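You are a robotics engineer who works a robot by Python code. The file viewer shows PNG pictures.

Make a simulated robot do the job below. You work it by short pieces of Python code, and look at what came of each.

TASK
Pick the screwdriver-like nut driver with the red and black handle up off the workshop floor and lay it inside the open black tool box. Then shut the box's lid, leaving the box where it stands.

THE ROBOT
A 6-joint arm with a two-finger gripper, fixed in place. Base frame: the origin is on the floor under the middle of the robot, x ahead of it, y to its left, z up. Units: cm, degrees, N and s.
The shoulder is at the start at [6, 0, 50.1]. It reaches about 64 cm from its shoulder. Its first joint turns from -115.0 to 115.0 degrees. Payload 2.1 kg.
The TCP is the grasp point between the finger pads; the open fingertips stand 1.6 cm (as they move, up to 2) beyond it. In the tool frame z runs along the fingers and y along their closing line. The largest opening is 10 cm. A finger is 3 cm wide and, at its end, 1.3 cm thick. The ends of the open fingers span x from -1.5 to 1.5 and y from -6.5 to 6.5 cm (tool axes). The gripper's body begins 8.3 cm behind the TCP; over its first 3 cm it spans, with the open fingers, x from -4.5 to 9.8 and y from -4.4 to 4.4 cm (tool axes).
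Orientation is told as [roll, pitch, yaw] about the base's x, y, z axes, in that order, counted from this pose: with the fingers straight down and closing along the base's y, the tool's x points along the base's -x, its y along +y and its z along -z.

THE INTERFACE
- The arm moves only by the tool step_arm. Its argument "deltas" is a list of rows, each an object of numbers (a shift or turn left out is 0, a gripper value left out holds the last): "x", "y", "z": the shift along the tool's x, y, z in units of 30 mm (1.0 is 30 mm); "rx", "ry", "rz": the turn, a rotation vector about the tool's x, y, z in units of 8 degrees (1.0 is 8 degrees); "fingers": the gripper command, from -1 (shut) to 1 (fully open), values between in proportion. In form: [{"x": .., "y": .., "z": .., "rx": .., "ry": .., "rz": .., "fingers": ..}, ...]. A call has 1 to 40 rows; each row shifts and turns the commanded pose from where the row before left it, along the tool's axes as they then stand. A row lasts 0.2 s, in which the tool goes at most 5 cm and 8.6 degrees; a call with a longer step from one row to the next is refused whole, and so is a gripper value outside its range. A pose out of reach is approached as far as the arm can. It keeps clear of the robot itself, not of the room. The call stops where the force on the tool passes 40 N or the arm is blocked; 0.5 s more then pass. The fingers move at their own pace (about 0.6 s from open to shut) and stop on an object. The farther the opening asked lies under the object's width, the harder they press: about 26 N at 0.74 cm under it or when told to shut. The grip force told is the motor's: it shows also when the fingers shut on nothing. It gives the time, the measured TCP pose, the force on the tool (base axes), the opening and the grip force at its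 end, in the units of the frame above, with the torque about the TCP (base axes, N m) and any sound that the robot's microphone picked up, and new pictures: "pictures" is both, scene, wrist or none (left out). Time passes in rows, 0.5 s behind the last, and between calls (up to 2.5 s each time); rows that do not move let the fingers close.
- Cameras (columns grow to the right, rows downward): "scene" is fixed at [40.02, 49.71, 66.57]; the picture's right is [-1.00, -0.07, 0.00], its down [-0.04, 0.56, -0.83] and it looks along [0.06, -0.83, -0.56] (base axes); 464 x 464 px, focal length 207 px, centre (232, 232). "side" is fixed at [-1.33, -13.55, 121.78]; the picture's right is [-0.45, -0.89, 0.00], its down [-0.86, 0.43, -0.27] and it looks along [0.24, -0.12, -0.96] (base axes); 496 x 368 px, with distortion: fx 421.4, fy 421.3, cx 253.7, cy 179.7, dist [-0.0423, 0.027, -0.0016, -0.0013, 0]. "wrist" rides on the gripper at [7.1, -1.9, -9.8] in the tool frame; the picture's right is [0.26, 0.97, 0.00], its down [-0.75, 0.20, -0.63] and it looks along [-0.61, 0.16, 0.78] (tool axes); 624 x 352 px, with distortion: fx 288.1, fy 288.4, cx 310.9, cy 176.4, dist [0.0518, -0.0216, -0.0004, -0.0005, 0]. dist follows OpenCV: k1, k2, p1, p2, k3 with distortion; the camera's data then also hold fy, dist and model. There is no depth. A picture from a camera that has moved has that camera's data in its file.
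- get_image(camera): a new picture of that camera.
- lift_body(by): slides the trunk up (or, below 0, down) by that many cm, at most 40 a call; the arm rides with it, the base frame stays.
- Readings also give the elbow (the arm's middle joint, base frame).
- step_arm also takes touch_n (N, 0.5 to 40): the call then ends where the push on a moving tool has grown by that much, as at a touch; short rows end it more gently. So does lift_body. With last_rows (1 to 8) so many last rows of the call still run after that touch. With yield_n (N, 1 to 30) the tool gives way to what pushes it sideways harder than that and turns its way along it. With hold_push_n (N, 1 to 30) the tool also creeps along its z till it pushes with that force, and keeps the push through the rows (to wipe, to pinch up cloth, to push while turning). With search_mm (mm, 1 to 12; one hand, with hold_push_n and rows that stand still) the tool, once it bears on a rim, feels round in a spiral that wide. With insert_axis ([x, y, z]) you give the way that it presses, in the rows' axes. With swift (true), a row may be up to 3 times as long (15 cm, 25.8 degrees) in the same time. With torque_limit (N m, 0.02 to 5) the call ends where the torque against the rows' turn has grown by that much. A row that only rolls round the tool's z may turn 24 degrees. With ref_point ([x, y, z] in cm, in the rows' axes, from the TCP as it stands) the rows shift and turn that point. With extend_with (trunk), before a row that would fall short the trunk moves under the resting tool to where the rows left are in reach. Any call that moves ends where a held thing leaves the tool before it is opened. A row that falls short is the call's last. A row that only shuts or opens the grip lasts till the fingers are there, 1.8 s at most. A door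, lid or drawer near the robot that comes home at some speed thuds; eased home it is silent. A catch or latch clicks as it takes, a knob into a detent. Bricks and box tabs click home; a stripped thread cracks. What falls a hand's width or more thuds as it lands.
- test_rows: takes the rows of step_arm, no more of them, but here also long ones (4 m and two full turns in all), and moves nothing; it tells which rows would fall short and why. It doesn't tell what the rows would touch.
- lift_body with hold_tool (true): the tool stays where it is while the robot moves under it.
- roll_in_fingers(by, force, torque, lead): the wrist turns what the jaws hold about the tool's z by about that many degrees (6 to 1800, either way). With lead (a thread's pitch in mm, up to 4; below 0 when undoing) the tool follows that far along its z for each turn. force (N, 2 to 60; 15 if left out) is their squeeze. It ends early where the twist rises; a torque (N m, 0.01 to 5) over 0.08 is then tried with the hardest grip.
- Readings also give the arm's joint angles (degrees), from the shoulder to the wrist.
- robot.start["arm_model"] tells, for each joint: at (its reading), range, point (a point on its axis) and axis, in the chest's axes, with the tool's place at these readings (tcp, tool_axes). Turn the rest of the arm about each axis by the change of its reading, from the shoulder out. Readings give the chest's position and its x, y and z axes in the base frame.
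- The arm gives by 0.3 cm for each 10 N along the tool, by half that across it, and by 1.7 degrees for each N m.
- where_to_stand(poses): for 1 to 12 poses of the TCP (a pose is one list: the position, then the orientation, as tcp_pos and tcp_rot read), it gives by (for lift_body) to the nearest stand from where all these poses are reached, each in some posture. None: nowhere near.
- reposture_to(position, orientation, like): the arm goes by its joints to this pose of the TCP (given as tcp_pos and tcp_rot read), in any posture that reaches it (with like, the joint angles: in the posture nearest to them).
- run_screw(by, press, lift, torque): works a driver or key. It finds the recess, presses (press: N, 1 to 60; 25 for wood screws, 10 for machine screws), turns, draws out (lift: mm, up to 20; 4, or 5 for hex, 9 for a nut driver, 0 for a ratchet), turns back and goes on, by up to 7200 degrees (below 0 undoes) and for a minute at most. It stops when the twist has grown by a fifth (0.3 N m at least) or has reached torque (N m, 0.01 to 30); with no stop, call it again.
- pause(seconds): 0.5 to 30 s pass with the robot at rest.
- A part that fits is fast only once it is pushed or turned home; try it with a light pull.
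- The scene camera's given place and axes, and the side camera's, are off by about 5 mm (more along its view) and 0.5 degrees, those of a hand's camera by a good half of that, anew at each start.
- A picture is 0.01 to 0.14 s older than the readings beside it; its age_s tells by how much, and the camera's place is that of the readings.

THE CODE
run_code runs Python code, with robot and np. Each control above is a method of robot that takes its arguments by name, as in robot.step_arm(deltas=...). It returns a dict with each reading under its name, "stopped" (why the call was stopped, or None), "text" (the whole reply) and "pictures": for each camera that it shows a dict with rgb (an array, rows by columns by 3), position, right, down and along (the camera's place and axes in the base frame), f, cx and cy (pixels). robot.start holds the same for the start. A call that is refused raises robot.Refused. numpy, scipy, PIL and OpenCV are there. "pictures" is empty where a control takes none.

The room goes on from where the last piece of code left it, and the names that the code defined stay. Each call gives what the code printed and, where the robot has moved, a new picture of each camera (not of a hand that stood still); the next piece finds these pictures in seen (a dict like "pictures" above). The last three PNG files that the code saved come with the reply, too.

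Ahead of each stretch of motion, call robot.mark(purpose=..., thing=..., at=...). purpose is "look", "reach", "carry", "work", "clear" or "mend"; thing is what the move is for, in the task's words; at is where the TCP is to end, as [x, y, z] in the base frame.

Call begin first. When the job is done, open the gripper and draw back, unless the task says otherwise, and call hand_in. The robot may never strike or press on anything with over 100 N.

Request:
begin()

```text
The code runs in /workdir/runs/start0.
t: 0.0
tcp_pos: [13.19, -25.8, 47.09]
tcp_rot: [0.1, 0.0, -0.2]
contact_force: [0.4, 0.0, -0.9]
moment: [0.01, -0.03, 0.0]
finger_gap: 10.0
grip_force: 0.1
joint angles: [74.6, 9.6, 0.0, 94.7, 0.0, 75.6, -74.6]
elbow: [7.7, -6.25, 71.06]
trunk travel left (down, up): [-13.6, 85.4]
chest position: [-0.05, 0.0, 50.08]
chest axes: [[1.0, -0.0002, 0.0], [0.0002, 1.0, 0.0], [0.0, 0.0, 1.0]]
at 0 s; pictures: scene, wrist, side
```

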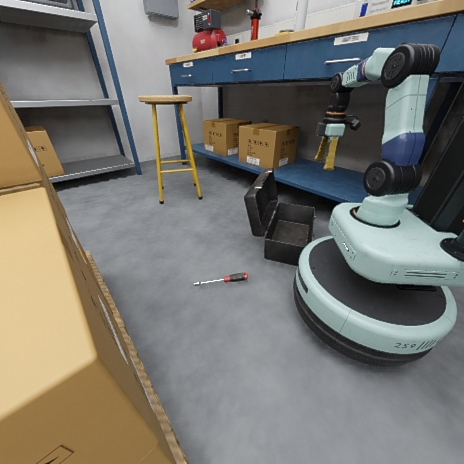

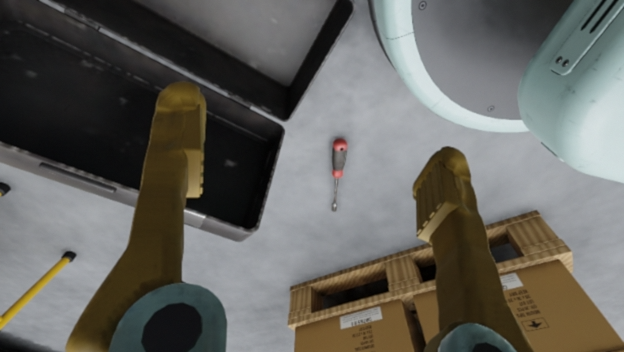

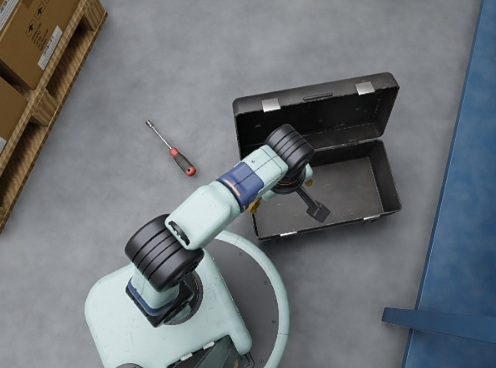

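```python
import numpy as np, cv2
from PIL import Image
S=robot.start
print({k:v for k,v in S.items() if k not in('pictures','text')})
for k,p in S['pictures'].items():
    print(k,{a:b for a,b in p.items() if a!='rgb'})
    Image.fromarray(p['rgb']).save(f'{k}0_raw.png')
def up(p,name,box=None,s=3):
    im=Image.fromarray(p['rgb'] if isinstance(p,dict) else p)
    if box: im=im.crop(box)
    im=im.resize((im.width*s,im.height*s),Image.BICUBIC); im.save(name)
P0=S['pictures']
up(P0['scene'],'a.png',(170,150,340,310),6)
up(P0['side'],'b.png',(130,50,420,260),4)
up(P0['wrist'],'c.png',None,2)
```

```text
{'stopped': None, 't': 0.0, 'tcp_pos': [13.19, -25.8, 47.09], 'tcp_rot': [0.1, 0.0, -0.2], 'contact_force': [0.4, 0.0, -0.9], 'moment': [0.01, -0.03, 0.0], 'finger_gap': 10.0, 'grip_force': 0.1, 'joint angles': [74.6, 9.6, 0.0, 94.7, 0.0, 75.6, -74.6], 'elbow': [7.7, -6.25, 71.06], 'trunk travel left (down, up)': [-13.6, 85.4], 'chest position': [-0.05, 0.0, 50.08], 'chest axes': [[1.0, -0.0002, 0.0], [0.0002, 1.0, 0.0], [0.0, 0.0, 1.0]], 'arm_model': {'at': [74.64, 9.64, 0.0, 94.72, -0.01, 75.64, -74.63], 'range': [[-112.0, 112.0], [-18.0, 155.0], [0.0, 0.0], [2.0, 147.0], [-164.0, 164.0], [-115.0, 115.0], [-172.0, 172.0]], 'point': [[6.0, 0.0, -10.0], [6.0, 0.0, 0.0], [6.29, -1.06, 6.46], [7.75, -6.38, 21.03], [9.61, -13.13, 22.34], [13.13, -25.93, 18.94], [13.13, -25.93, 11.94]], 'axis': [[0.0, 0.0, -1.0], [0.9643, 0.2649, 0.0], [0.0, 0.0, 0.0], [0.9643, 0.2649, 0.0], [0.2567, -0.9341, -0.2481], [0.9643, 0.265, -0.0001], [-0.0001, 0.0, -1.0]], 'slides': [False, False, False, False, False, False, False], 'tcp': [13.12, -25.93, -3.06], 'tool_axes': [[-1.0, 0.0001, 0.0001], [0.0001, 1.0, 0.0], [-0.0001, 0.0, -1.0]]}}
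scene {'position': array([40.02, 49.71, 66.57]), 'right': array([-0.9977, -0.0683,  0.    ]), 'down': array([-0.0382,  0.5577, -0.8292]), 'along': array([ 0.0566, -0.8272, -0.559 ]), 'f': 207.2, 'cx': 232.0, 'cy': 232.0, 'age_s': 0.033}
wrist {'position': array([  6.03, -27.94,  56.92]), 'right': array([-2.584e-01,  9.661e-01, -6.000e-04]), 'down': array([0.7509, 0.2012, 0.629 ]), 'along': array([ 0.6078,  0.162 , -0.7774]), 'f': 288.1, 'cx': 310.9, 'cy': 176.4, 'fy': 288.4, 'dist': array([ 0.0518, -0.0216, -0.0004, -0.0005,  0.    ]), 'model': 'radial', 'age_s': 0.046}
side {'position': array([ -1.33, -13.55, 121.78]), 'right': array([-0.4492, -0.8934,  0.    ]), 'down': array([-0.8607,  0.4328, -0.268 ]), 'along': array([ 0.2394, -0.1204, -0.9634]), 'f': 421.4, 'cx': 253.7, 'cy': 179.7, 'fy': 421.3, 'dist': array([-0.0423,  0.027 , -0.0016, -0.0013,  0.    ]), 'model': 'radial', 'age_s': 0.051}
at 0 s; pictures: a.png, b.png, c.png
```

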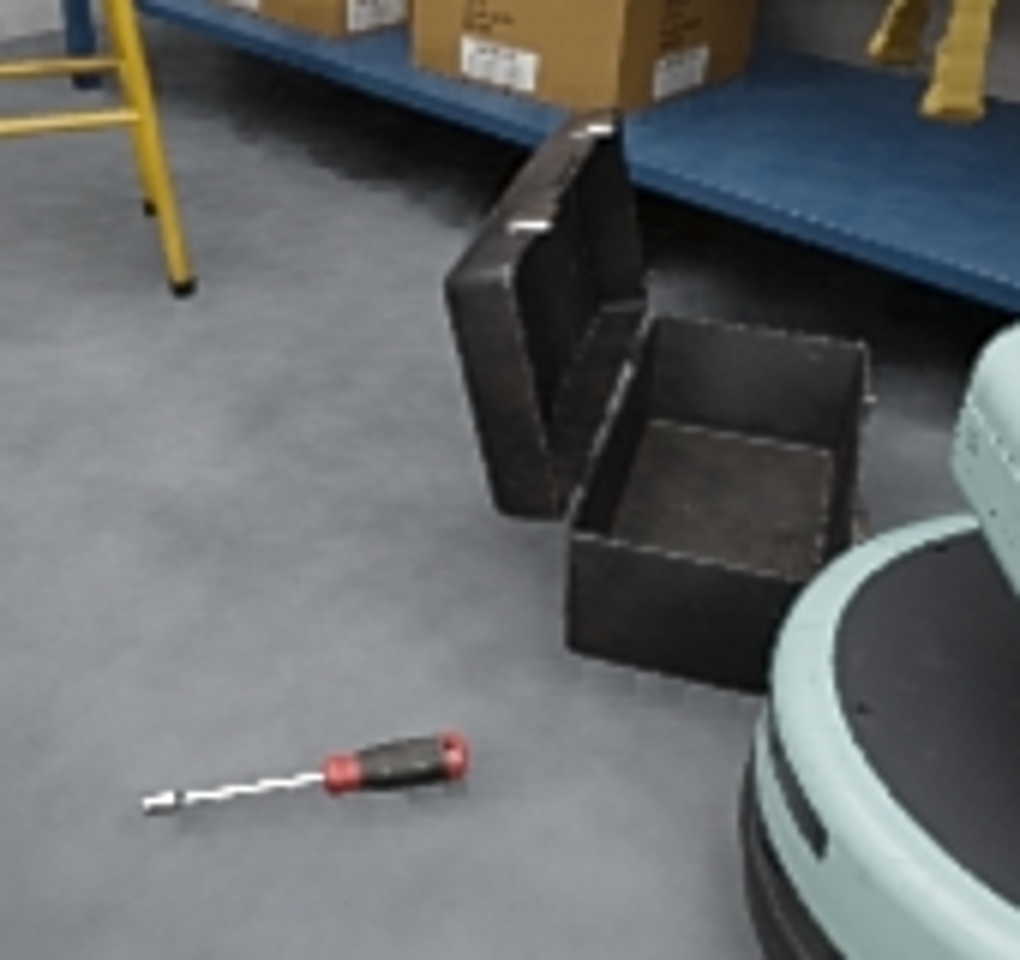

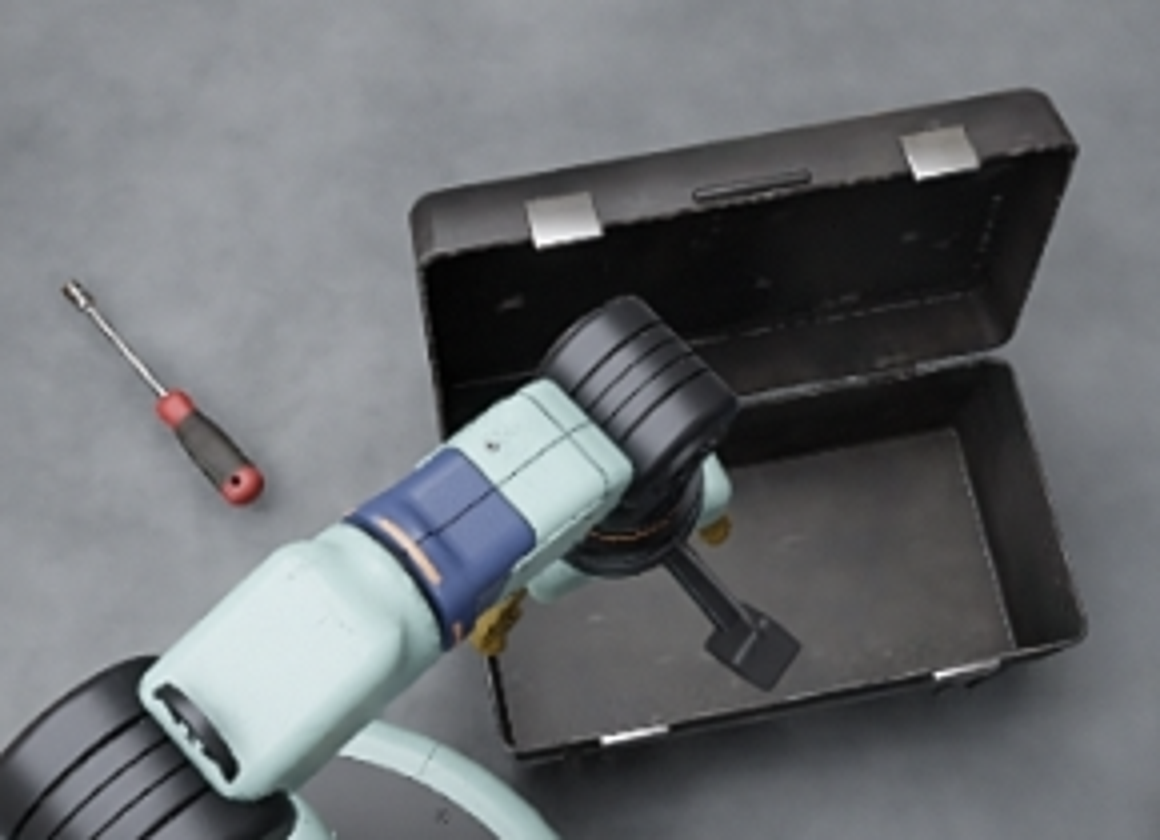

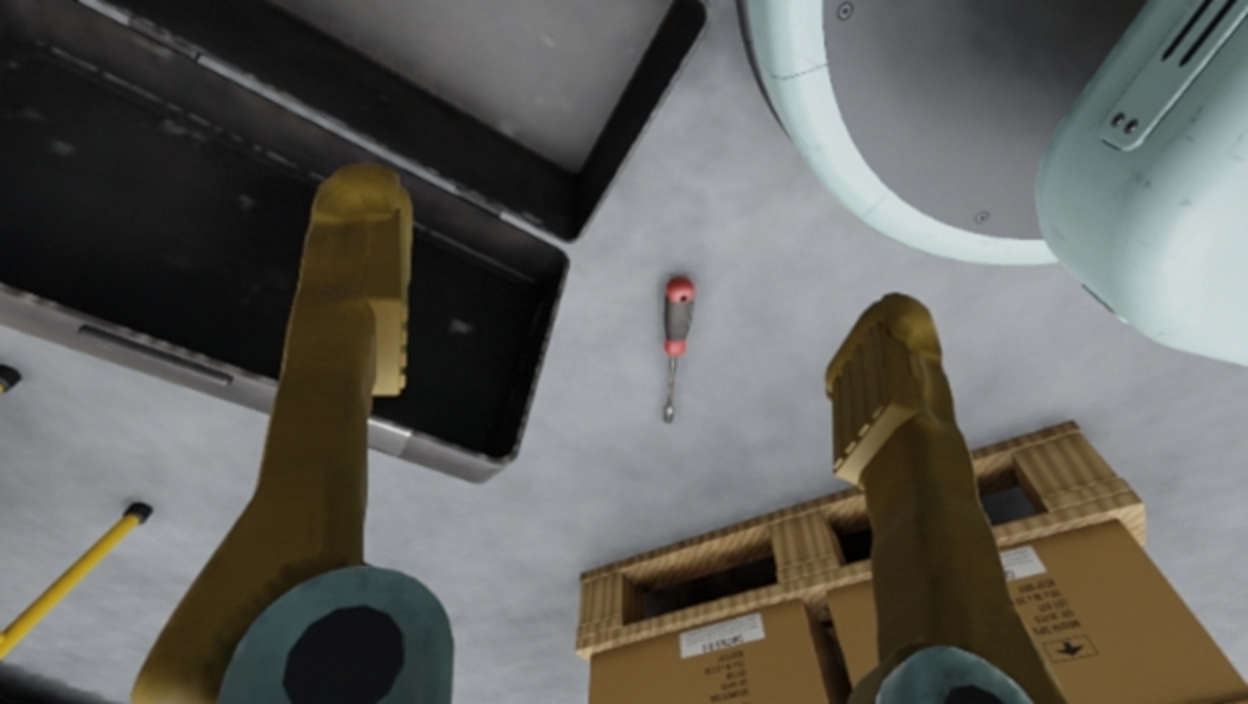

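```python
def K(p): return np.array([[p['f'],0,p['cx']],[0,p.get('fy',p['f']),p['cy']],[0,0,1.]])
def Rc(p): return np.array([p['right'],p['down'],p['along']],float)
def ray(p,uv):
    d=p.get('dist',None)
    n=cv2.undistortPoints(np.array([[uv]],float),K(p),None if d is None else np.array(d,float))[0,0]
    v=Rc(p).T@np.array([n[0],n[1],1.]); return np.array(p['position'],float),v/np.linalg.norm(v)
def onz(p,uv,z):
    o,v=ray(p,uv); return o+v*(z-o[2])/v[2]
def proj(p,X):
    X=np.atleast_2d(np.array(X,float)); Y=(X-np.array(p['position']))@Rc(p).T
    d=p.get('dist',None)
    return cv2.projectPoints(Y,np.zeros(3),np.zeros(3),K(p),None if d is None else np.array(d,float))[0][:,0]
def tri(obs):
    A=np.zeros((3,3));b=np.zeros(3)
    for p,uv in obs:
        o,v=ray(p,uv);M=np.eye(3)-np.outer(v,v);A+=M;b+=M@o
    X=np.linalg.solve(A,b)
    return X,[np.round(proj(p,X)[0]-uv,1) for p,uv in obs]
sc=lambda x,y:(P0['scene'],(170+x/6,150+y/6))
sd=lambda x,y:(P0['side'],(130+x/4,50+y/4))
wr=lambda x,y:(P0['wrist'],(x/2,y/2))
np.set_printoptions(precision=2,suppress=True)
pts={'tip':[sc(143,803),sd(68,284),wr(668,421)],
'butt':[sc(469,755),sd(252,500),wr(680,278)],
'neck':[sc(326,776),sd(166,394),wr(674,356)],
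'rim hinge near':[sc(570,532),wr(572,240)],
'rim hinge far':[sc(655,318),sd(1005,360)],
'rim front far':[sc(865,343),sd(1088,640)],
'rim front near':[sd(512,757),wr(708,2)],
'lid rim top near':[sc(515,265),sd(422,263),wr(512,460)],
'lid rim top far':[sc(618,122),sd(1078,148)],
'lid back top near':[sc(447,280),sd(412,203),wr(480,483)],
'lid back top far':[sc(575,118),sd(1040,88)],
'latch near':[sc(530,226),sd(566,222)],
'latch far':[sc(598,129),sd(940,153)],
'floor hinge far':[sc(650,420),sd(955,428)],
}
for k,o in pts.items(): print(k,*tri(o))
for k in('tip','neck','butt'):
    print(k,[onz(*o,1.3 if k!='tip' else .7) for o in pts[k]])
print(onz(*sc(568,650),0))
```

```text
tip [59.64 -7.42  1.65] [array([-0.2,  0.1]), array([0. , 1.5]), array([-1.1,  1.1])]
butt [ 37.45 -13.06   1.95] [array([-0. ,  0.2]), array([0.4, 1.1]), array([-0.9,  1.5])]
neck [ 47.66 -10.45   2.31] [array([-0.8, -0.5]), array([-0.3,  1.9]), array([-0.9,  0.1])]
rim hinge near [ 30.25 -26.07  12.29] [array([0.4, 0.3]), array([-0.8,  1.1])]
rim hinge far [ 19.91 -64.09  11.98] [array([-0.5, -0.2]), array([0.1, 1.2])]
rim front far [  0.66 -58.65  12.5 ] [array([0., 0.]), array([ 0., -0.])]
rim front near [ 10.76 -20.96  13.2 ] [array([0.3, 0.5]), array([-0.4,  1.4])]
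lid rim top near [ 35.84 -27.59  32.74] [array([-0.1,  0.5]), array([0. , 1.8]), array([-2.6,  3.2])]
lid rim top far [ 25.6  -66.35  30.84] [array([-0.9, -0.5]), array([0.3, 2.3])]
lid back top near [ 40.42 -29.17  31.03] [array([-0.4, -0. ]), array([0.3, 1.1]), array([-0.5,  0.9])]
lid back top far [ 29.74 -66.09  31.29] [array([-1.1, -0.7]), array([0.4, 3. ])]
latch near [ 34.69 -36.35  32.34] [array([-0.6, -0.3]), array([0.3, 1.2])]
latch far [ 28.34 -57.7   32.88] [array([-0.9, -0.5]), array([0.4, 2.3])]
floor hinge far [ 19.13 -62.93   0.91] [array([-0.4, -0.2]), array([0.1, 0.9])]
tip [array([59.86, -8.31,  0.7 ]), array([60.57, -7.56,  0.7 ]), array([60.07, -6.9 ,  0.7 ])]
neck [array([ 47.41, -11.1 ,   1.3 ]), array([ 48.58, -10.75,   1.3 ]), array([48.33, -9.93,  1.3 ])]
butt [array([ 37.41, -13.79,   1.3 ]), array([ 38.02, -13.11,   1.3 ]), array([ 37.4 , -12.83,   1.3 ])]
[ 29.44 -27.15   0.  ]
at 0 s; pictures: none, as the robot has not moved
```

```python
def avg(cam,n=6):
    L=[robot.get_image(camera=cam)['pictures'][cam] for i in range(n)]
    p=dict(L[-1]); p['rgb']=np.mean([l['rgb'].astype(float) for l in L],0).round().astype(np.uint8); return p
A0={c:avg(c) for c in('scene','side','wrist')}
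def gam(p,g=0.55): return (255*(p['rgb']/255.)**g).astype(np.uint8)
up(gam(A0['scene']),'a.png',(230,160,330,275),10)
up(gam(A0['side']),'b.png',(220,60,410,250),6)
up(gam(A0['wrist']),'c.png',(0,0,380,260),4)
```

```text
at 0 s; pictures: a.png, b.png, c.png
```

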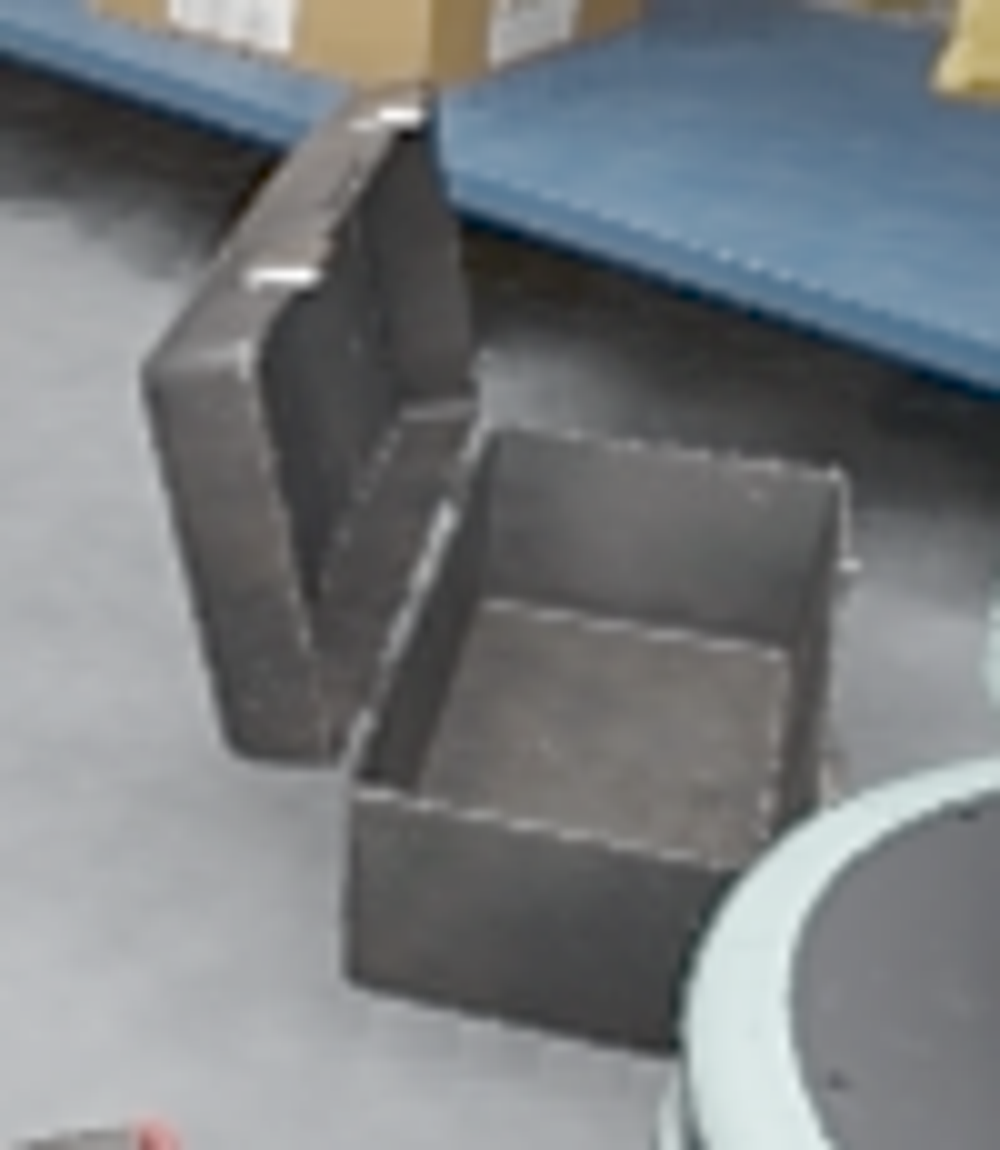

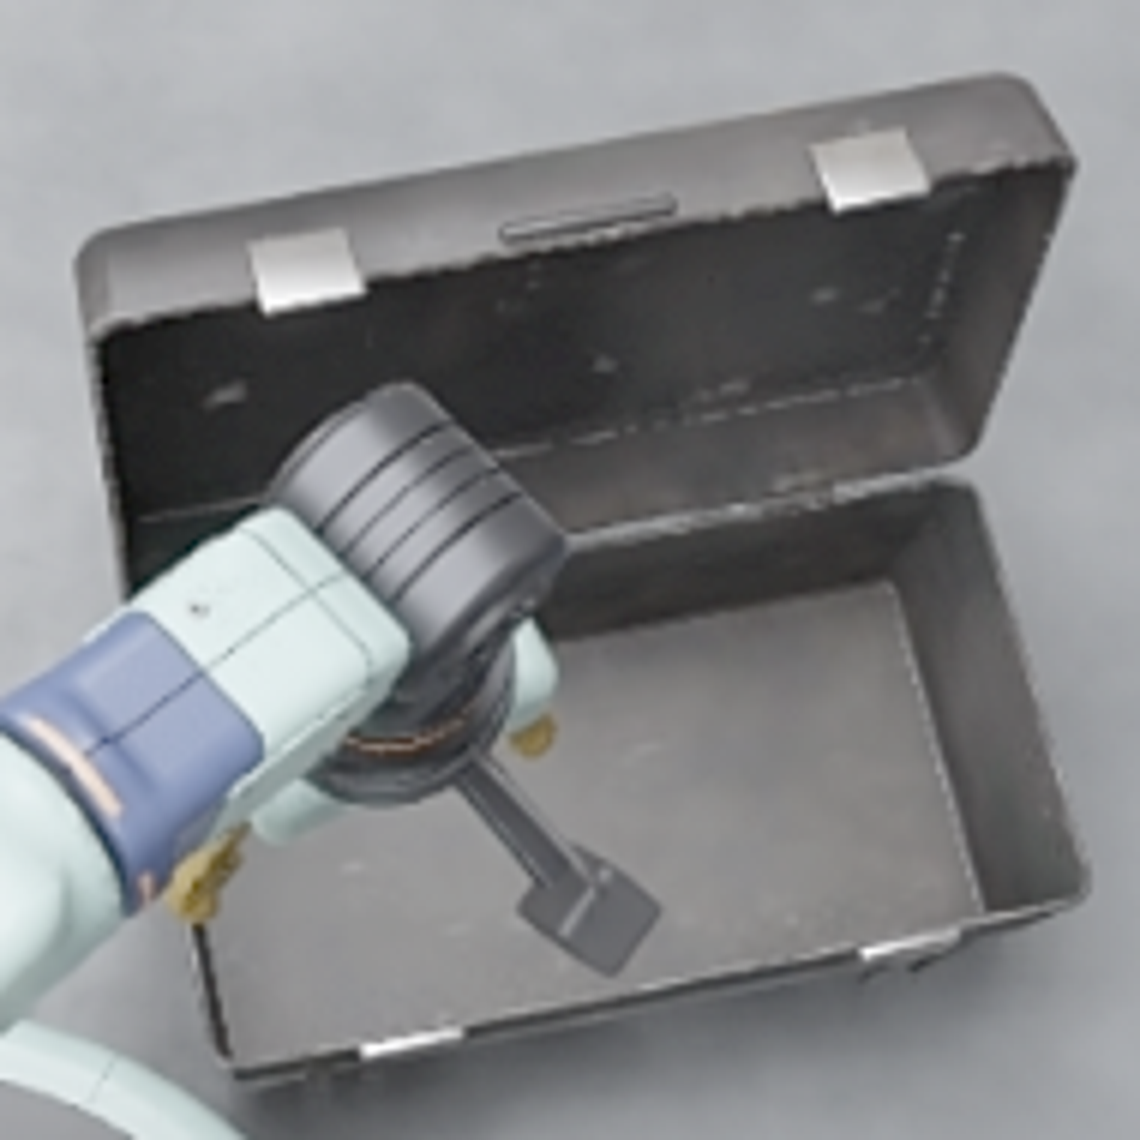

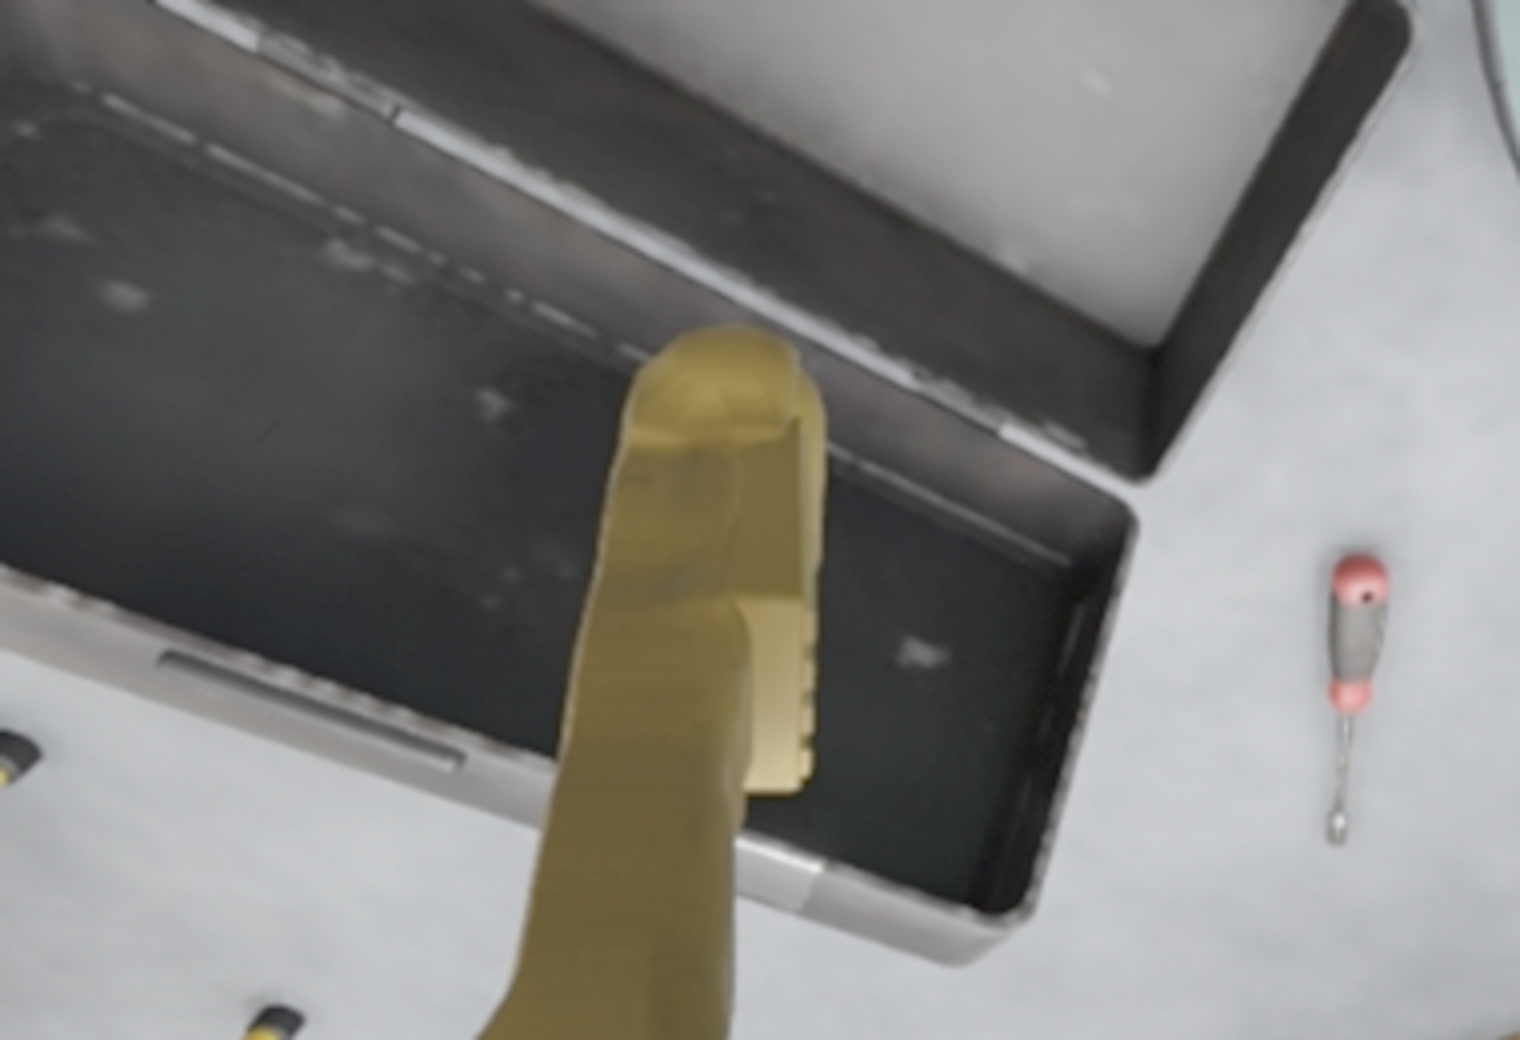

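```python
from scipy.spatial.transform import Rotation as Ro, Slerp
from scipy.optimize import least_squares
sc=lambda x,y:(A0['scene'],(230+x/10,160+y/10))
sd=lambda x,y:(A0['side'],(220+x/6,60+y/6))
wr=lambda x,y:(A0['wrist'],(x/4,y/4))
Z=np.array([0,0,1.])
def frame(b):
    hx,hy,yaw,L,W,H,th,T=b[:8]
    a=np.array([np.cos(np.radians(yaw)),np.sin(np.radians(yaw)),0]);u=np.array([-a[1],a[0],0])
    return np.array([hx,hy,H]),u,a
def edges(b,th=None):
    hx,hy,yaw,L,W,H,th0,T=b[:8]; g=0.3
    th=np.radians(th0 if th is None else th)
    O,u,a=frame(b); r=np.cos(th)*u+np.sin(th)*Z; n=-np.sin(th)*u+np.cos(th)*Z
    B=lambda i,j,k:O+u*(g+i*W)+a*j*L/2-Z*k*H
    Ld=lambda i,j,k:O+r*(g+i*W)+a*j*L/2+n*k*T
    E={}
    for nm,F in(('b',B),('l',Ld)):
        for k in(0,1):
            E[f'{nm}h{k}']=(F(0,-1,k),F(0,1,k));E[f'{nm}f{k}']=(F(1,-1,k),F(1,1,k))
            E[f'{nm}n{k}']=(F(0,1,k),F(1,1,k));E[f'{nm}r{k}']=(F(0,-1,k),F(1,-1,k))
        for i in(0,1):
            for j in(-1,1):E[f'{nm}v{i}{j}']=(F(i,j,0),F(i,j,1))
    return E
obs=[('bn0',sc(400,797)),('bn0',sc(700,858)),('br0',sc(520,425)),('br0',sc(820,468)),('bn1',sc(380,990)),('bn1',sc(660,1052)),('bf0',sc(846,500)),('bf0',sc(828,720)),
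('ln0',sc(258,420)),('ln0',sc(322,700)),('ln1',sc(148,410)),('ln1',sc(218,720)),('lf1',sc(180,315)),('lf1',sc(310,135)),('lr0',sc(448,180)),('lr0',sc(473,340)),
('bf0',sd(300,1072)),('bf0',sd(700,990)),('bf0',sd(1030,915)),('br0',sd(992,540)),('br0',sd(1080,840)),('bn0',sd(195,950)),('bn0',sd(220,1050)),
('lf0',sd(180,305)),('lf0',sd(750,207)),('lf0',sd(1000,165)),('lf1',sd(150,214)),('lf1',sd(550,143)),('lf1',sd(950,76)),('ln0',sd(92,380)),('ln0',sd(122,580)),('lr0',sd(1065,215)),('lr0',sd(992,420)),
('bn0',wr(1180,450)),('bn0',wr(1400,85)),('ln0',wr(1132,560)),('ln0',wr(1043,880)),('lf0',wr(20,578)),('lf0',wr(530,760)),('lf0',wr(940,905)),('lf1',wr(20,655)),('lf1',wr(520,824)),('lf1',wr(900,950)),
('bh0',wr(420,108)),('bh0',wr(900,368)),('lh0',wr(410,128)),('lh0',wr(900,385)),('bh0',sd(620,538)),('bh0',sd(900,488))]
def res(b):
    E=edges(b);r=[]
    for k,(p,uv) in obs:
        o,v=ray(p,uv)
        i=[p is A0[c] for c in('scene','side','wrist')].index(True)
        o=o+b[8+6*i:11+6*i]; v=Ro.from_rotvec(np.radians(b[11+6*i:14+6*i])).apply(v)
        A,B=E[k];n=np.cross(v,B-A);n/=np.linalg.norm(n);r.append(n@(A-o)/0.15)
    for i,s in enumerate((1,1,.55)):
        r+=list(b[8+6*i:11+6*i]/(.4*s))+list(b[11+6*i:14+6*i]/(.35*s))
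    return np.array(r)
f=least_squares(res,np.r_[25.3,-45.2,74.8,40,20,12.2,105,5.3,np.zeros(18)])
BX=f.x;print(BX,f.cost); print(np.sqrt(np.diag(np.linalg.inv(f.jac.T@f.jac)))[:8]); print(f.fun[:len(obs)])
def overlay(p,name,box,s,b=None,th=None,extra=[],g=.6):
    im=Image.fromarray(gam(p,g)).crop(box);im=np.array(im.resize((im.width*s,im.height*s),Image.BICUBIC))
    for A,B in list(edges(BX if b is None else b,th).values())+extra:
        X=np.linspace(A,B,30); Y=(X-p['position'])@Rc(p).T; X=X[(Y[:,2]>1)&(np.hypot(Y[:,0],Y[:,1])<1.4*Y[:,2])]
        if len(X)<2: continue
        q=(proj(p,X)-box[:2])*s
        cv2.polylines(im,[q.round().astype(np.int32)],False,(0,255,0),1,cv2.LINE_AA)
    Image.fromarray(im).save(name)
overlay(A0['scene'],'a.png',(230,160,330,275),8);overlay(A0['side'],'b.png',(220,60,410,250),5);overlay(A0['wrist'],'c.png',(0,0,380,260),3)
print(robot.where_to_stand(poses=[[43.6,-11.5,1.9,0,0,14.3],[16,-39.7,2.5,0,0,-105]]))
```

```text
[ 25.81 -45.24  74.22  39.79  20.74  11.51 105.55   4.84   0.31   1.04
   0.44   0.39   0.17   0.18   0.05   0.06  -0.85   0.12   0.02  -0.16
  -0.11  -0.33  -0.14  -0.18   0.07  -0.04] 27.91457323007313
[0.28 0.27 0.21 0.19 0.11 0.16 0.43 0.1 ]
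[-0.08  0.15 -0.46  0.61  0.08  1.03 -1.09 -2.    0.62 -0.54 -0.55  0.8
  1.64  0.76 -0.74 -0.65  2.12  1.36 -1.18 -0.89 -0.82  0.16  1.65 -1.17
 -0.14  0.49 -1.02 -1.05 -0.23  0.84  0.53 -0.95 -0.54 -0.22 -0.23  0.23
  0.44 -0.51 -0.52 -0.27  0.09  0.1   0.61  1.72 -0.17 -0.32 -1.08 -0.47
  0.25]
{'stopped': None, 'text': 'by: None', 'by': None, 'pictures': {}}
at 0 s; pictures: scene, wrist, side, a.png, b.png, c.png
```

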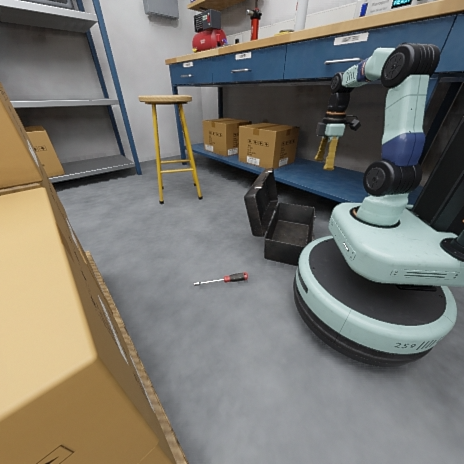

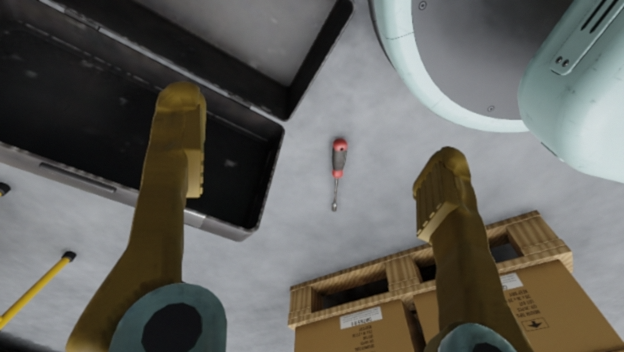

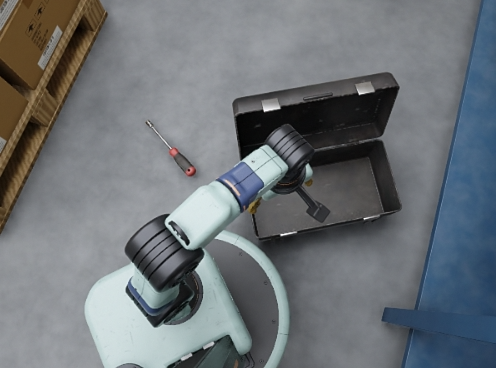

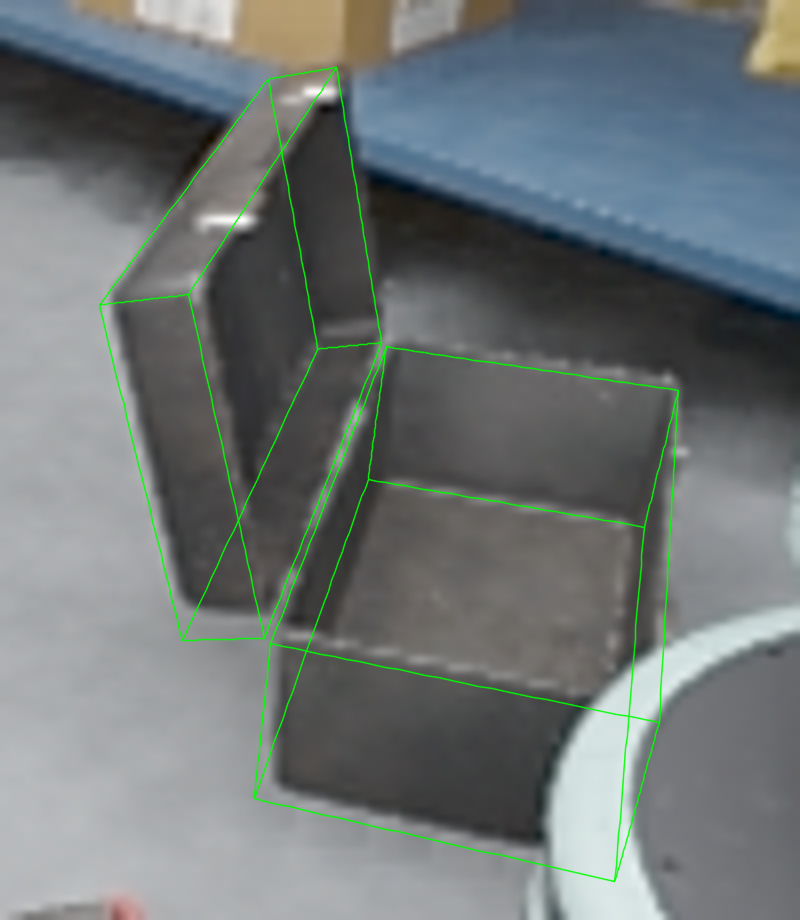

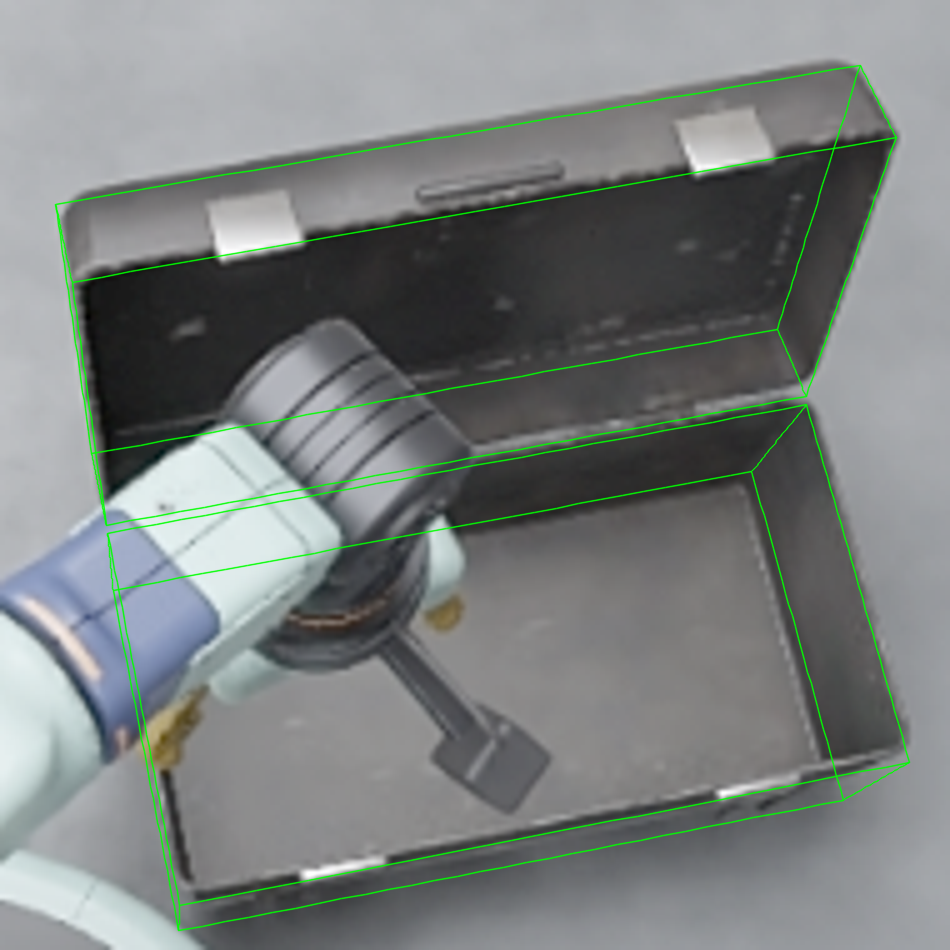

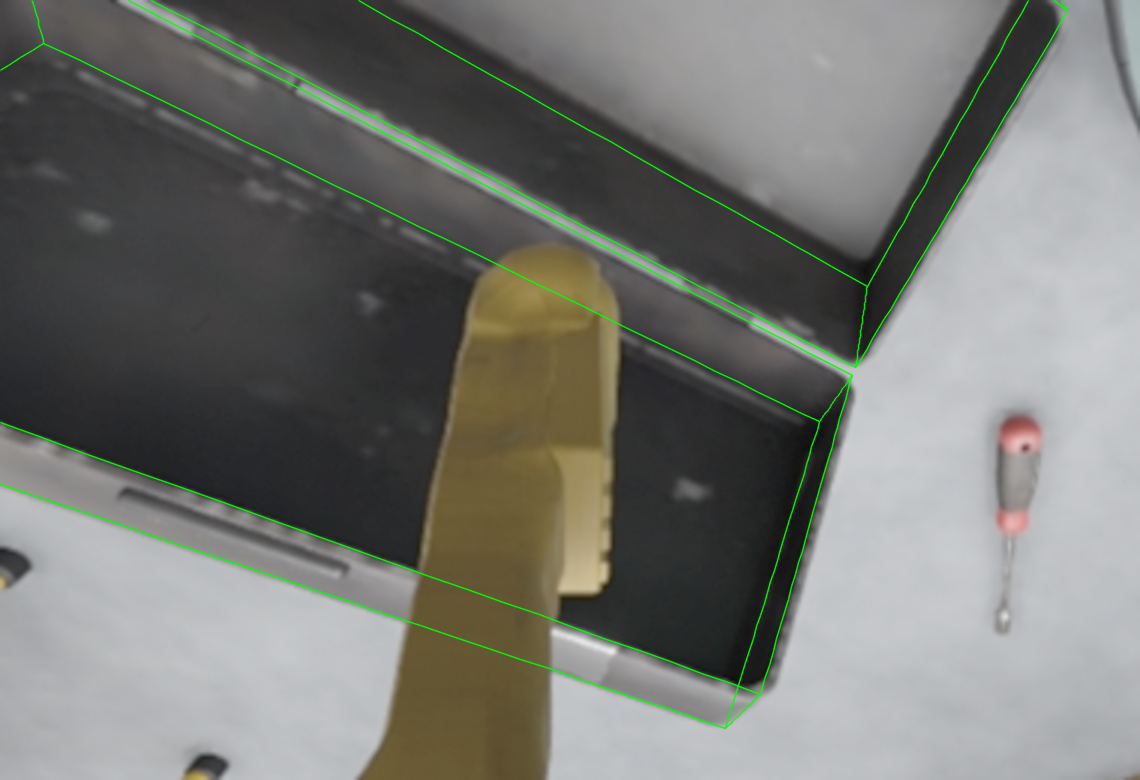

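```python
AM=S['arm_model'];R0=np.diag([-1.,1,-1])
def rot(rpy): return Ro.from_euler('xyz',rpy,degrees=True).as_matrix()@R0
def rpy(R): return Ro.from_matrix(R@R0).as_euler('xyz',degrees=True)
def fk(q,cz=50.08,pts=False):
    R=np.eye(3);t=np.zeros(3);PP=[]
    for i in range(7):
        ax=np.array(AM['axis'][i]);p=np.array(AM['point'][i]);PP.append(R@p+t+[0,0,cz])
        if not ax.any(): continue
        Ri=Ro.from_rotvec(ax/np.linalg.norm(ax)*np.radians(q[i]-AM['at'][i])).as_matrix()
        t=R@(p-Ri@p)+t;R=R@Ri
    out=(R@np.array(AM['tcp'])+t+[0,0,cz],R@np.array(AM['tool_axes']).T)
    return out+(np.array(PP),) if pts else out
RG=np.array(AM['range']);idx=[0,1,3,4,5,6]
def ik(p,R,cz,q0):
    def r(x):
        q=np.zeros(7);q[idx]=x;pp,RR=fk(q,cz);return np.r_[pp-p,20*Ro.from_matrix(RR.T@R).as_rotvec()]
    f=least_squares(r,np.clip(np.array(q0,float)[idx],RG[idx,0]+.01,RG[idx,1]-.01),bounds=(RG[idx,0],RG[idx,1]))
    q=np.zeros(7);q[idx]=f.x;return q,np.linalg.norm(f.fun)
P=np.array(AM['point']);print(np.linalg.norm(P[3]-P[1]),np.linalg.norm(P[5]-P[3]))
O,U,Aa=frame(BX)
for pit in(0,-5,-10,-15):
    g=[43.6,-11.5,1.9,0,pit,14.3]
    print('grasp',pit,ik(g[:3],rot(g[3:]),36.6,[17,90,0,40,0,60,-30]),robot.where_to_stand(poses=[g])['by'])
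    for aa in(3,5,7):
        p=O+U*11+Aa*aa;p[2]=2.3
        g=list(p)+[0,pit,-105.8]
        print('  place',aa,p,ik(g[:3],rot(g[3:]),36.6,[75,90,0,40,0,60,30]),robot.where_to_stand(poses=[[float(x) for x in g]])['by'])
```

```text
22.046038192836374 20.384185046255837
grasp 0 (array([ 17.01,  87.49,   0.  ,  42.52,  -0.01,  49.99, -31.31]), np.float64(7.698507398553623e-13)) None
  place 3 [ 16.04 -39.36   2.3 ] (array([75.71, 99.03,  0.  , 16.3 , -0.01, 64.65, 30.09]), np.float64(0.010347389659311054)) None
  place 5 [ 16.58 -37.43   2.3 ] (array([74.23, 84.44,  0.  , 48.15, -0.01, 47.41, 31.57]), np.float64(1.1607410769271717e-11)) None
  place 7 [ 17.13 -35.51   2.3 ] (array([72.62, 78.87,  0.  , 61.36, -0.01, 39.77, 33.18]), np.float64(1.2009590641233274e-14)) None
grasp -5 (array([ 18.53,  81.48,   0.  ,  56.82,   4.43,  37.58, -36.24]), np.float64(5.915959049204305e-14)) None
  place 3 [ 16.04 -39.36   2.3 ] (array([74.3 , 84.96,  0.  , 47.22, -3.79, 43.61, 34.16]), np.float64(1.821715786089666e-14)) None
  place 5 [ 16.58 -37.43   2.3 ] (array([72.69, 79.26,  0.  , 60.7 , -4.66, 35.93, 36.79]), np.float64(4.2651535824514024e-14)) None
  place 7 [ 17.13 -35.51   2.3 ] (array([70.93, 75.22,  0.  , 70.86, -5.74, 29.94, 39.74]), np.float64(2.19946440638387e-13)) -10.0
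grasp -10 (array([ 20.16,  77.87,   0.  ,  66.72,  12.2 ,  27.68, -44.9 ]), np.float64(7.527422534194353e-11)) -10.0
  place 3 [ 16.04 -39.36   2.3 ] (array([ 72.77,  80.11,   0.  ,  59.57, -10.21,  32.32,  41.28]), np.float64(3.3461205600009018e-12)) None
  place 5 [ 16.58 -37.43   2.3 ] (array([ 71.02,  75.98,   0.  ,  69.92, -12.87,  26.43,  45.93]), np.float64(2.0483129849209348e-14)) -10.0
  place 7 [ 17.13 -35.51   2.3 ] (array([ 69.1 ,  72.79,   0.  ,  78.45, -16.45,  21.52,  51.64]), np.float64(3.0141370894939546e-14)) -10.0
grasp -15 (array([ 21.92,  75.64,   0.  ,  74.35,  26.83,  19.79, -60.74]), np.float64(3.864198175787466e-12)) -10.0
  place 3 [ 16.04 -39.36   2.3 ] (array([ 71.14,  77.21,   0.  ,  68.47, -21.77,  23.4 ,  53.87]), np.float64(1.4438977335454903e-14)) -10.0
  place 5 [ 16.58 -37.43   2.3 ] (array([ 69.23,  73.95,   0.  ,  77.18, -28.48,  18.88,  62.79]), np.float64(4.9540106383716123e-11)) -10.0
  place 7 [ 17.13 -35.51   2.3 ] (array([ 67.13,  71.34,   0.  ,  84.65, -37.81,  15.3 ,  74.51]), np.float64(2.4358225882606173e-14)) -10.0
at 0 s; pictures: scene, wrist, side
```

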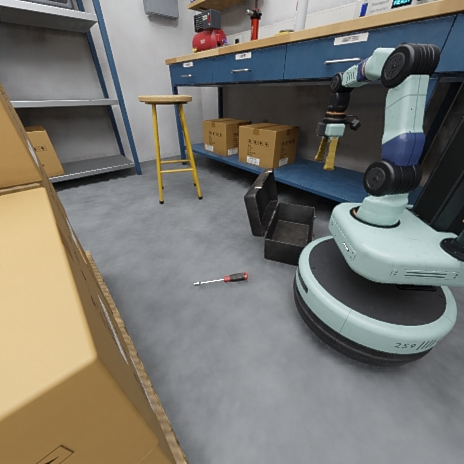

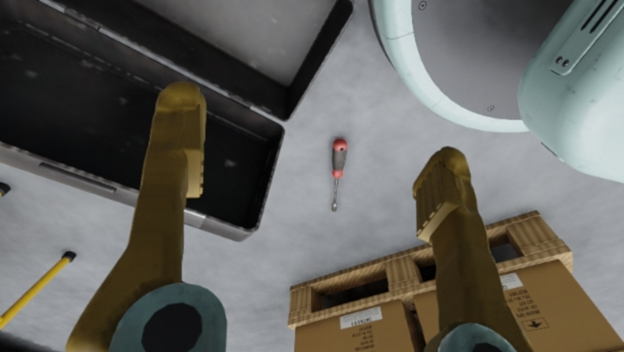

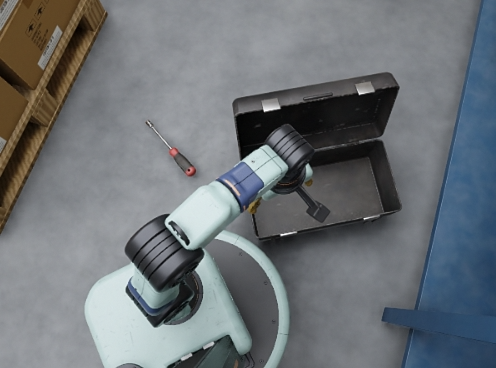

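```python
last=S
def cur(): return np.array(last['tcp_pos'],float),rot(last['tcp_rot'])
def rows_of(poses,start=None):
    p,R=cur() if start is None else start; rows=[]
    for ps in poses:
        d=R.T@(ps[0]-p)/3; w=np.degrees(Ro.from_matrix(R.T@ps[1]).as_rotvec())/8
        r=dict(zip(('x','y','z','rx','ry','rz'),map(float,np.r_[d,w])))
        if len(ps)>2 and ps[2] is not None: r['fingers']=float(np.clip(ps[2]/5-1,-1,1))
        rows.append(r);p,R=ps[0],ps[1]
    return rows
def ease(t): return t*t*(3-2*t)
def bez(C,t):
    C=np.array(C,float)
    while len(C)>1: C=C[:-1]*(1-t)+C[1:]*t
    return C[0]
def curve(C,Ra,Rb,n,g0=None,g1=None,rs=(0,1)):
    sl=Slerp([0,1],Ro.from_matrix([Ra,Rb]));out=[]
    ts=np.linspace(0,1,400);X=np.array([bez(C,t) for t in ts]);s=np.r_[0,np.cumsum(np.linalg.norm(np.diff(X,axis=0),axis=1))];s/=s[-1]
    for i in range(1,n+1):
        e=ease(i/n);t=np.interp(e,s,ts);k=np.clip((e-rs[0])/(rs[1]-rs[0]),0,1)
        out.append((bez(C,t),sl(k).as_matrix(),None if g1 is None else g0+(g1-g0)*e))
    return out
def go(poses,**kw):
    global last
    last=robot.step_arm(deltas=rows_of(poses),**kw);print(last['text']);return last
Rg=rot([0,-5,14.3]);G=np.array([43.6,-11.5,2.2]);PG=G-Rg[:,2]*8
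robot.mark(purpose='reach',thing='nut driver',at=[float(x) for x in G])
last=robot.lift_body(by=-13);print(last['text'])
p,R=cur()
path=curve([p,[30,-13,33],PG-Rg[:,2]*14,PG],R,Rg,15,10,7,rs=(0,.85))
t=robot.test_rows(deltas=rows_of(path+[(G,Rg)]));print(t)
```

```text
t: 2.1
tcp_pos: [13.25, -25.87, 34.05]
tcp_rot: [0.1, 0.0, -0.2]
contact_force: [0.5, -0.6, -0.9]
moment: [0.02, -0.02, -0.02]
finger_gap: 10.0
grip_force: 0.1
joint angles: [74.7, 9.7, 0.0, 94.8, 0.0, 75.5, -74.7]
elbow: [7.95, -6.42, 57.84]
trunk travel left (down, up): [-0.6, 98.4]
chest position: [-0.04, -0.02, 37.25]
chest axes: [[1.0, 0.0, 0.0], [0.0, 1.0, 0.0], [0.0, 0.0, 1.0]]
{'stopped': None, 'text': 'every row is in reach', 'every row is in reach': '', 'pictures': {}}
at 2 s; pictures: scene, wrist, side
```

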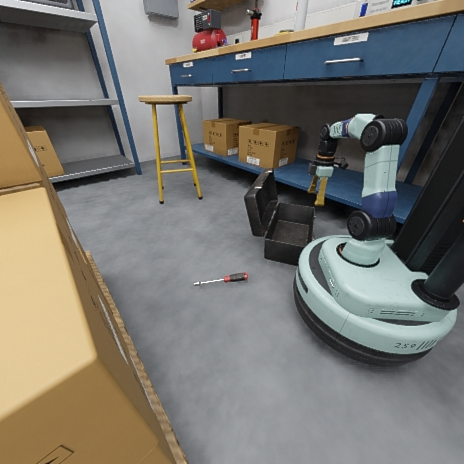

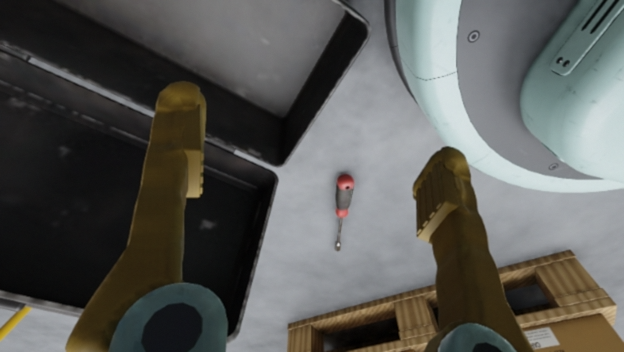

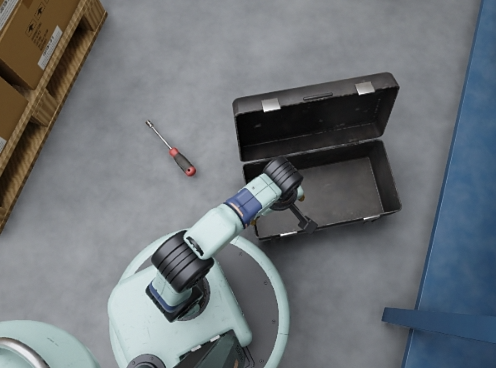

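```python
A1={c:avg(c,4) for c in('scene','side','wrist')}
def bf(p): d=np.array(p)-O; return np.array([d@U,d@Aa,p[2]])
q=last['joint angles']
for ps in path:
    q,e=ik(ps[0],ps[1],37.2,q);print(ps[0],bf(ps[0]),q)
```

```text
[ 13.71 -25.52  34.02] [17.01 15.68 34.02] [ 73.28   9.15   0.    95.71   0.1   75.22 -73.32]
[ 15.   -24.56  33.91] [16.03 16.96 33.91] [ 70.14   7.8    0.    97.78   0.32  74.45 -70.85]
[ 17.02 -23.11  33.67] [14.47 18.9  33.67] [ 65.04   6.33   0.   100.35   0.65  73.22 -66.8 ]
[ 19.67 -21.33  33.22] [12.41 21.33 33.22] [ 58.21   5.58   0.   102.58   1.04  71.5  -61.33]
[ 22.82 -19.38  32.46] [ 9.91 24.06 32.46] [ 50.22   6.41   0.   103.72   1.45  69.15 -54.95]
[ 26.32 -17.44  31.27] [ 7.06 26.89 31.27] [ 42.02   9.44   0.   103.23   1.83  66.1  -48.54]
[ 29.99 -15.67  29.55] [ 4.02 29.59 29.55] [ 34.64  14.78   0.   100.9    2.17  62.51 -43.08]
[ 33.55 -14.2   27.23] [ 0.99 31.98 27.23] [ 28.78  21.98   0.    96.97   2.49  58.63 -39.21]
[ 36.73 -13.11  24.36] [-1.77 33.88 24.36] [ 24.64  30.26   0.    92.05   2.85  54.7  -37.08]
[ 39.26 -12.41  21.12] [-4.02 35.24 21.12] [ 22.04  38.72   0.    86.93   3.26  50.85 -36.46]
[ 41.04 -12.02  17.81] [-5.62 36.11 17.81] [ 20.58  46.55   0.    82.32   3.76  47.2  -36.9 ]
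[ 42.11 -11.82  14.78] [-6.6  36.59 14.78] [ 19.75  53.36   0.    78.2    4.    44.35 -36.81]
[ 42.65 -11.73  12.34] [-7.09 36.82 12.34] [ 19.33  58.65   0.    75.     4.11  42.26 -36.58]
[ 42.87 -11.69  10.74] [-7.29 36.93 10.74] [ 19.16  62.02   0.    73.01   4.2   40.87 -36.54]
[ 42.92 -11.67  10.17] [-7.34 36.95 10.17] [ 19.11  63.2    0.    72.32   4.24  40.37 -36.54]
at 2 s; pictures: none, as the robot has not moved
```

```python
go(path)
A2={c:avg(c,4) for c in('scene','side','wrist')}
up(A2['wrist'],'a.png',None,2);up(gam(A2['scene'],.7),'b.png',(170,150,340,310),6);up(gam(A2['side']),'c.png',(220,60,410,250),6)
```

```text
t: 5.5
tcp_pos: [42.88, -11.63, 10.21]
tcp_rot: [0.1, -4.8, 14.4]
contact_force: [0.7, -0.4, -0.3]
moment: [0.0, 0.01, 0.01]
finger_gap: 7.04
grip_force: 0.2
joint angles: [19.2, 63.2, 0.0, 72.2, 4.2, 40.7, -36.8]
elbow: [25.75, -7.1, 44.59]
joints allow a turn about the tool's z of: [210.0, -130.0]
trunk travel left (down, up): [-0.6, 98.4]
chest position: [-0.04, -0.02, 37.25]
chest axes: [[1.0, 0.0, -0.0001], [0.0, 1.0, -0.0001], [0.0001, 0.0001, 1.0]]
at 5 s; pictures: scene, wrist, side, a.png, b.png, c.png
```

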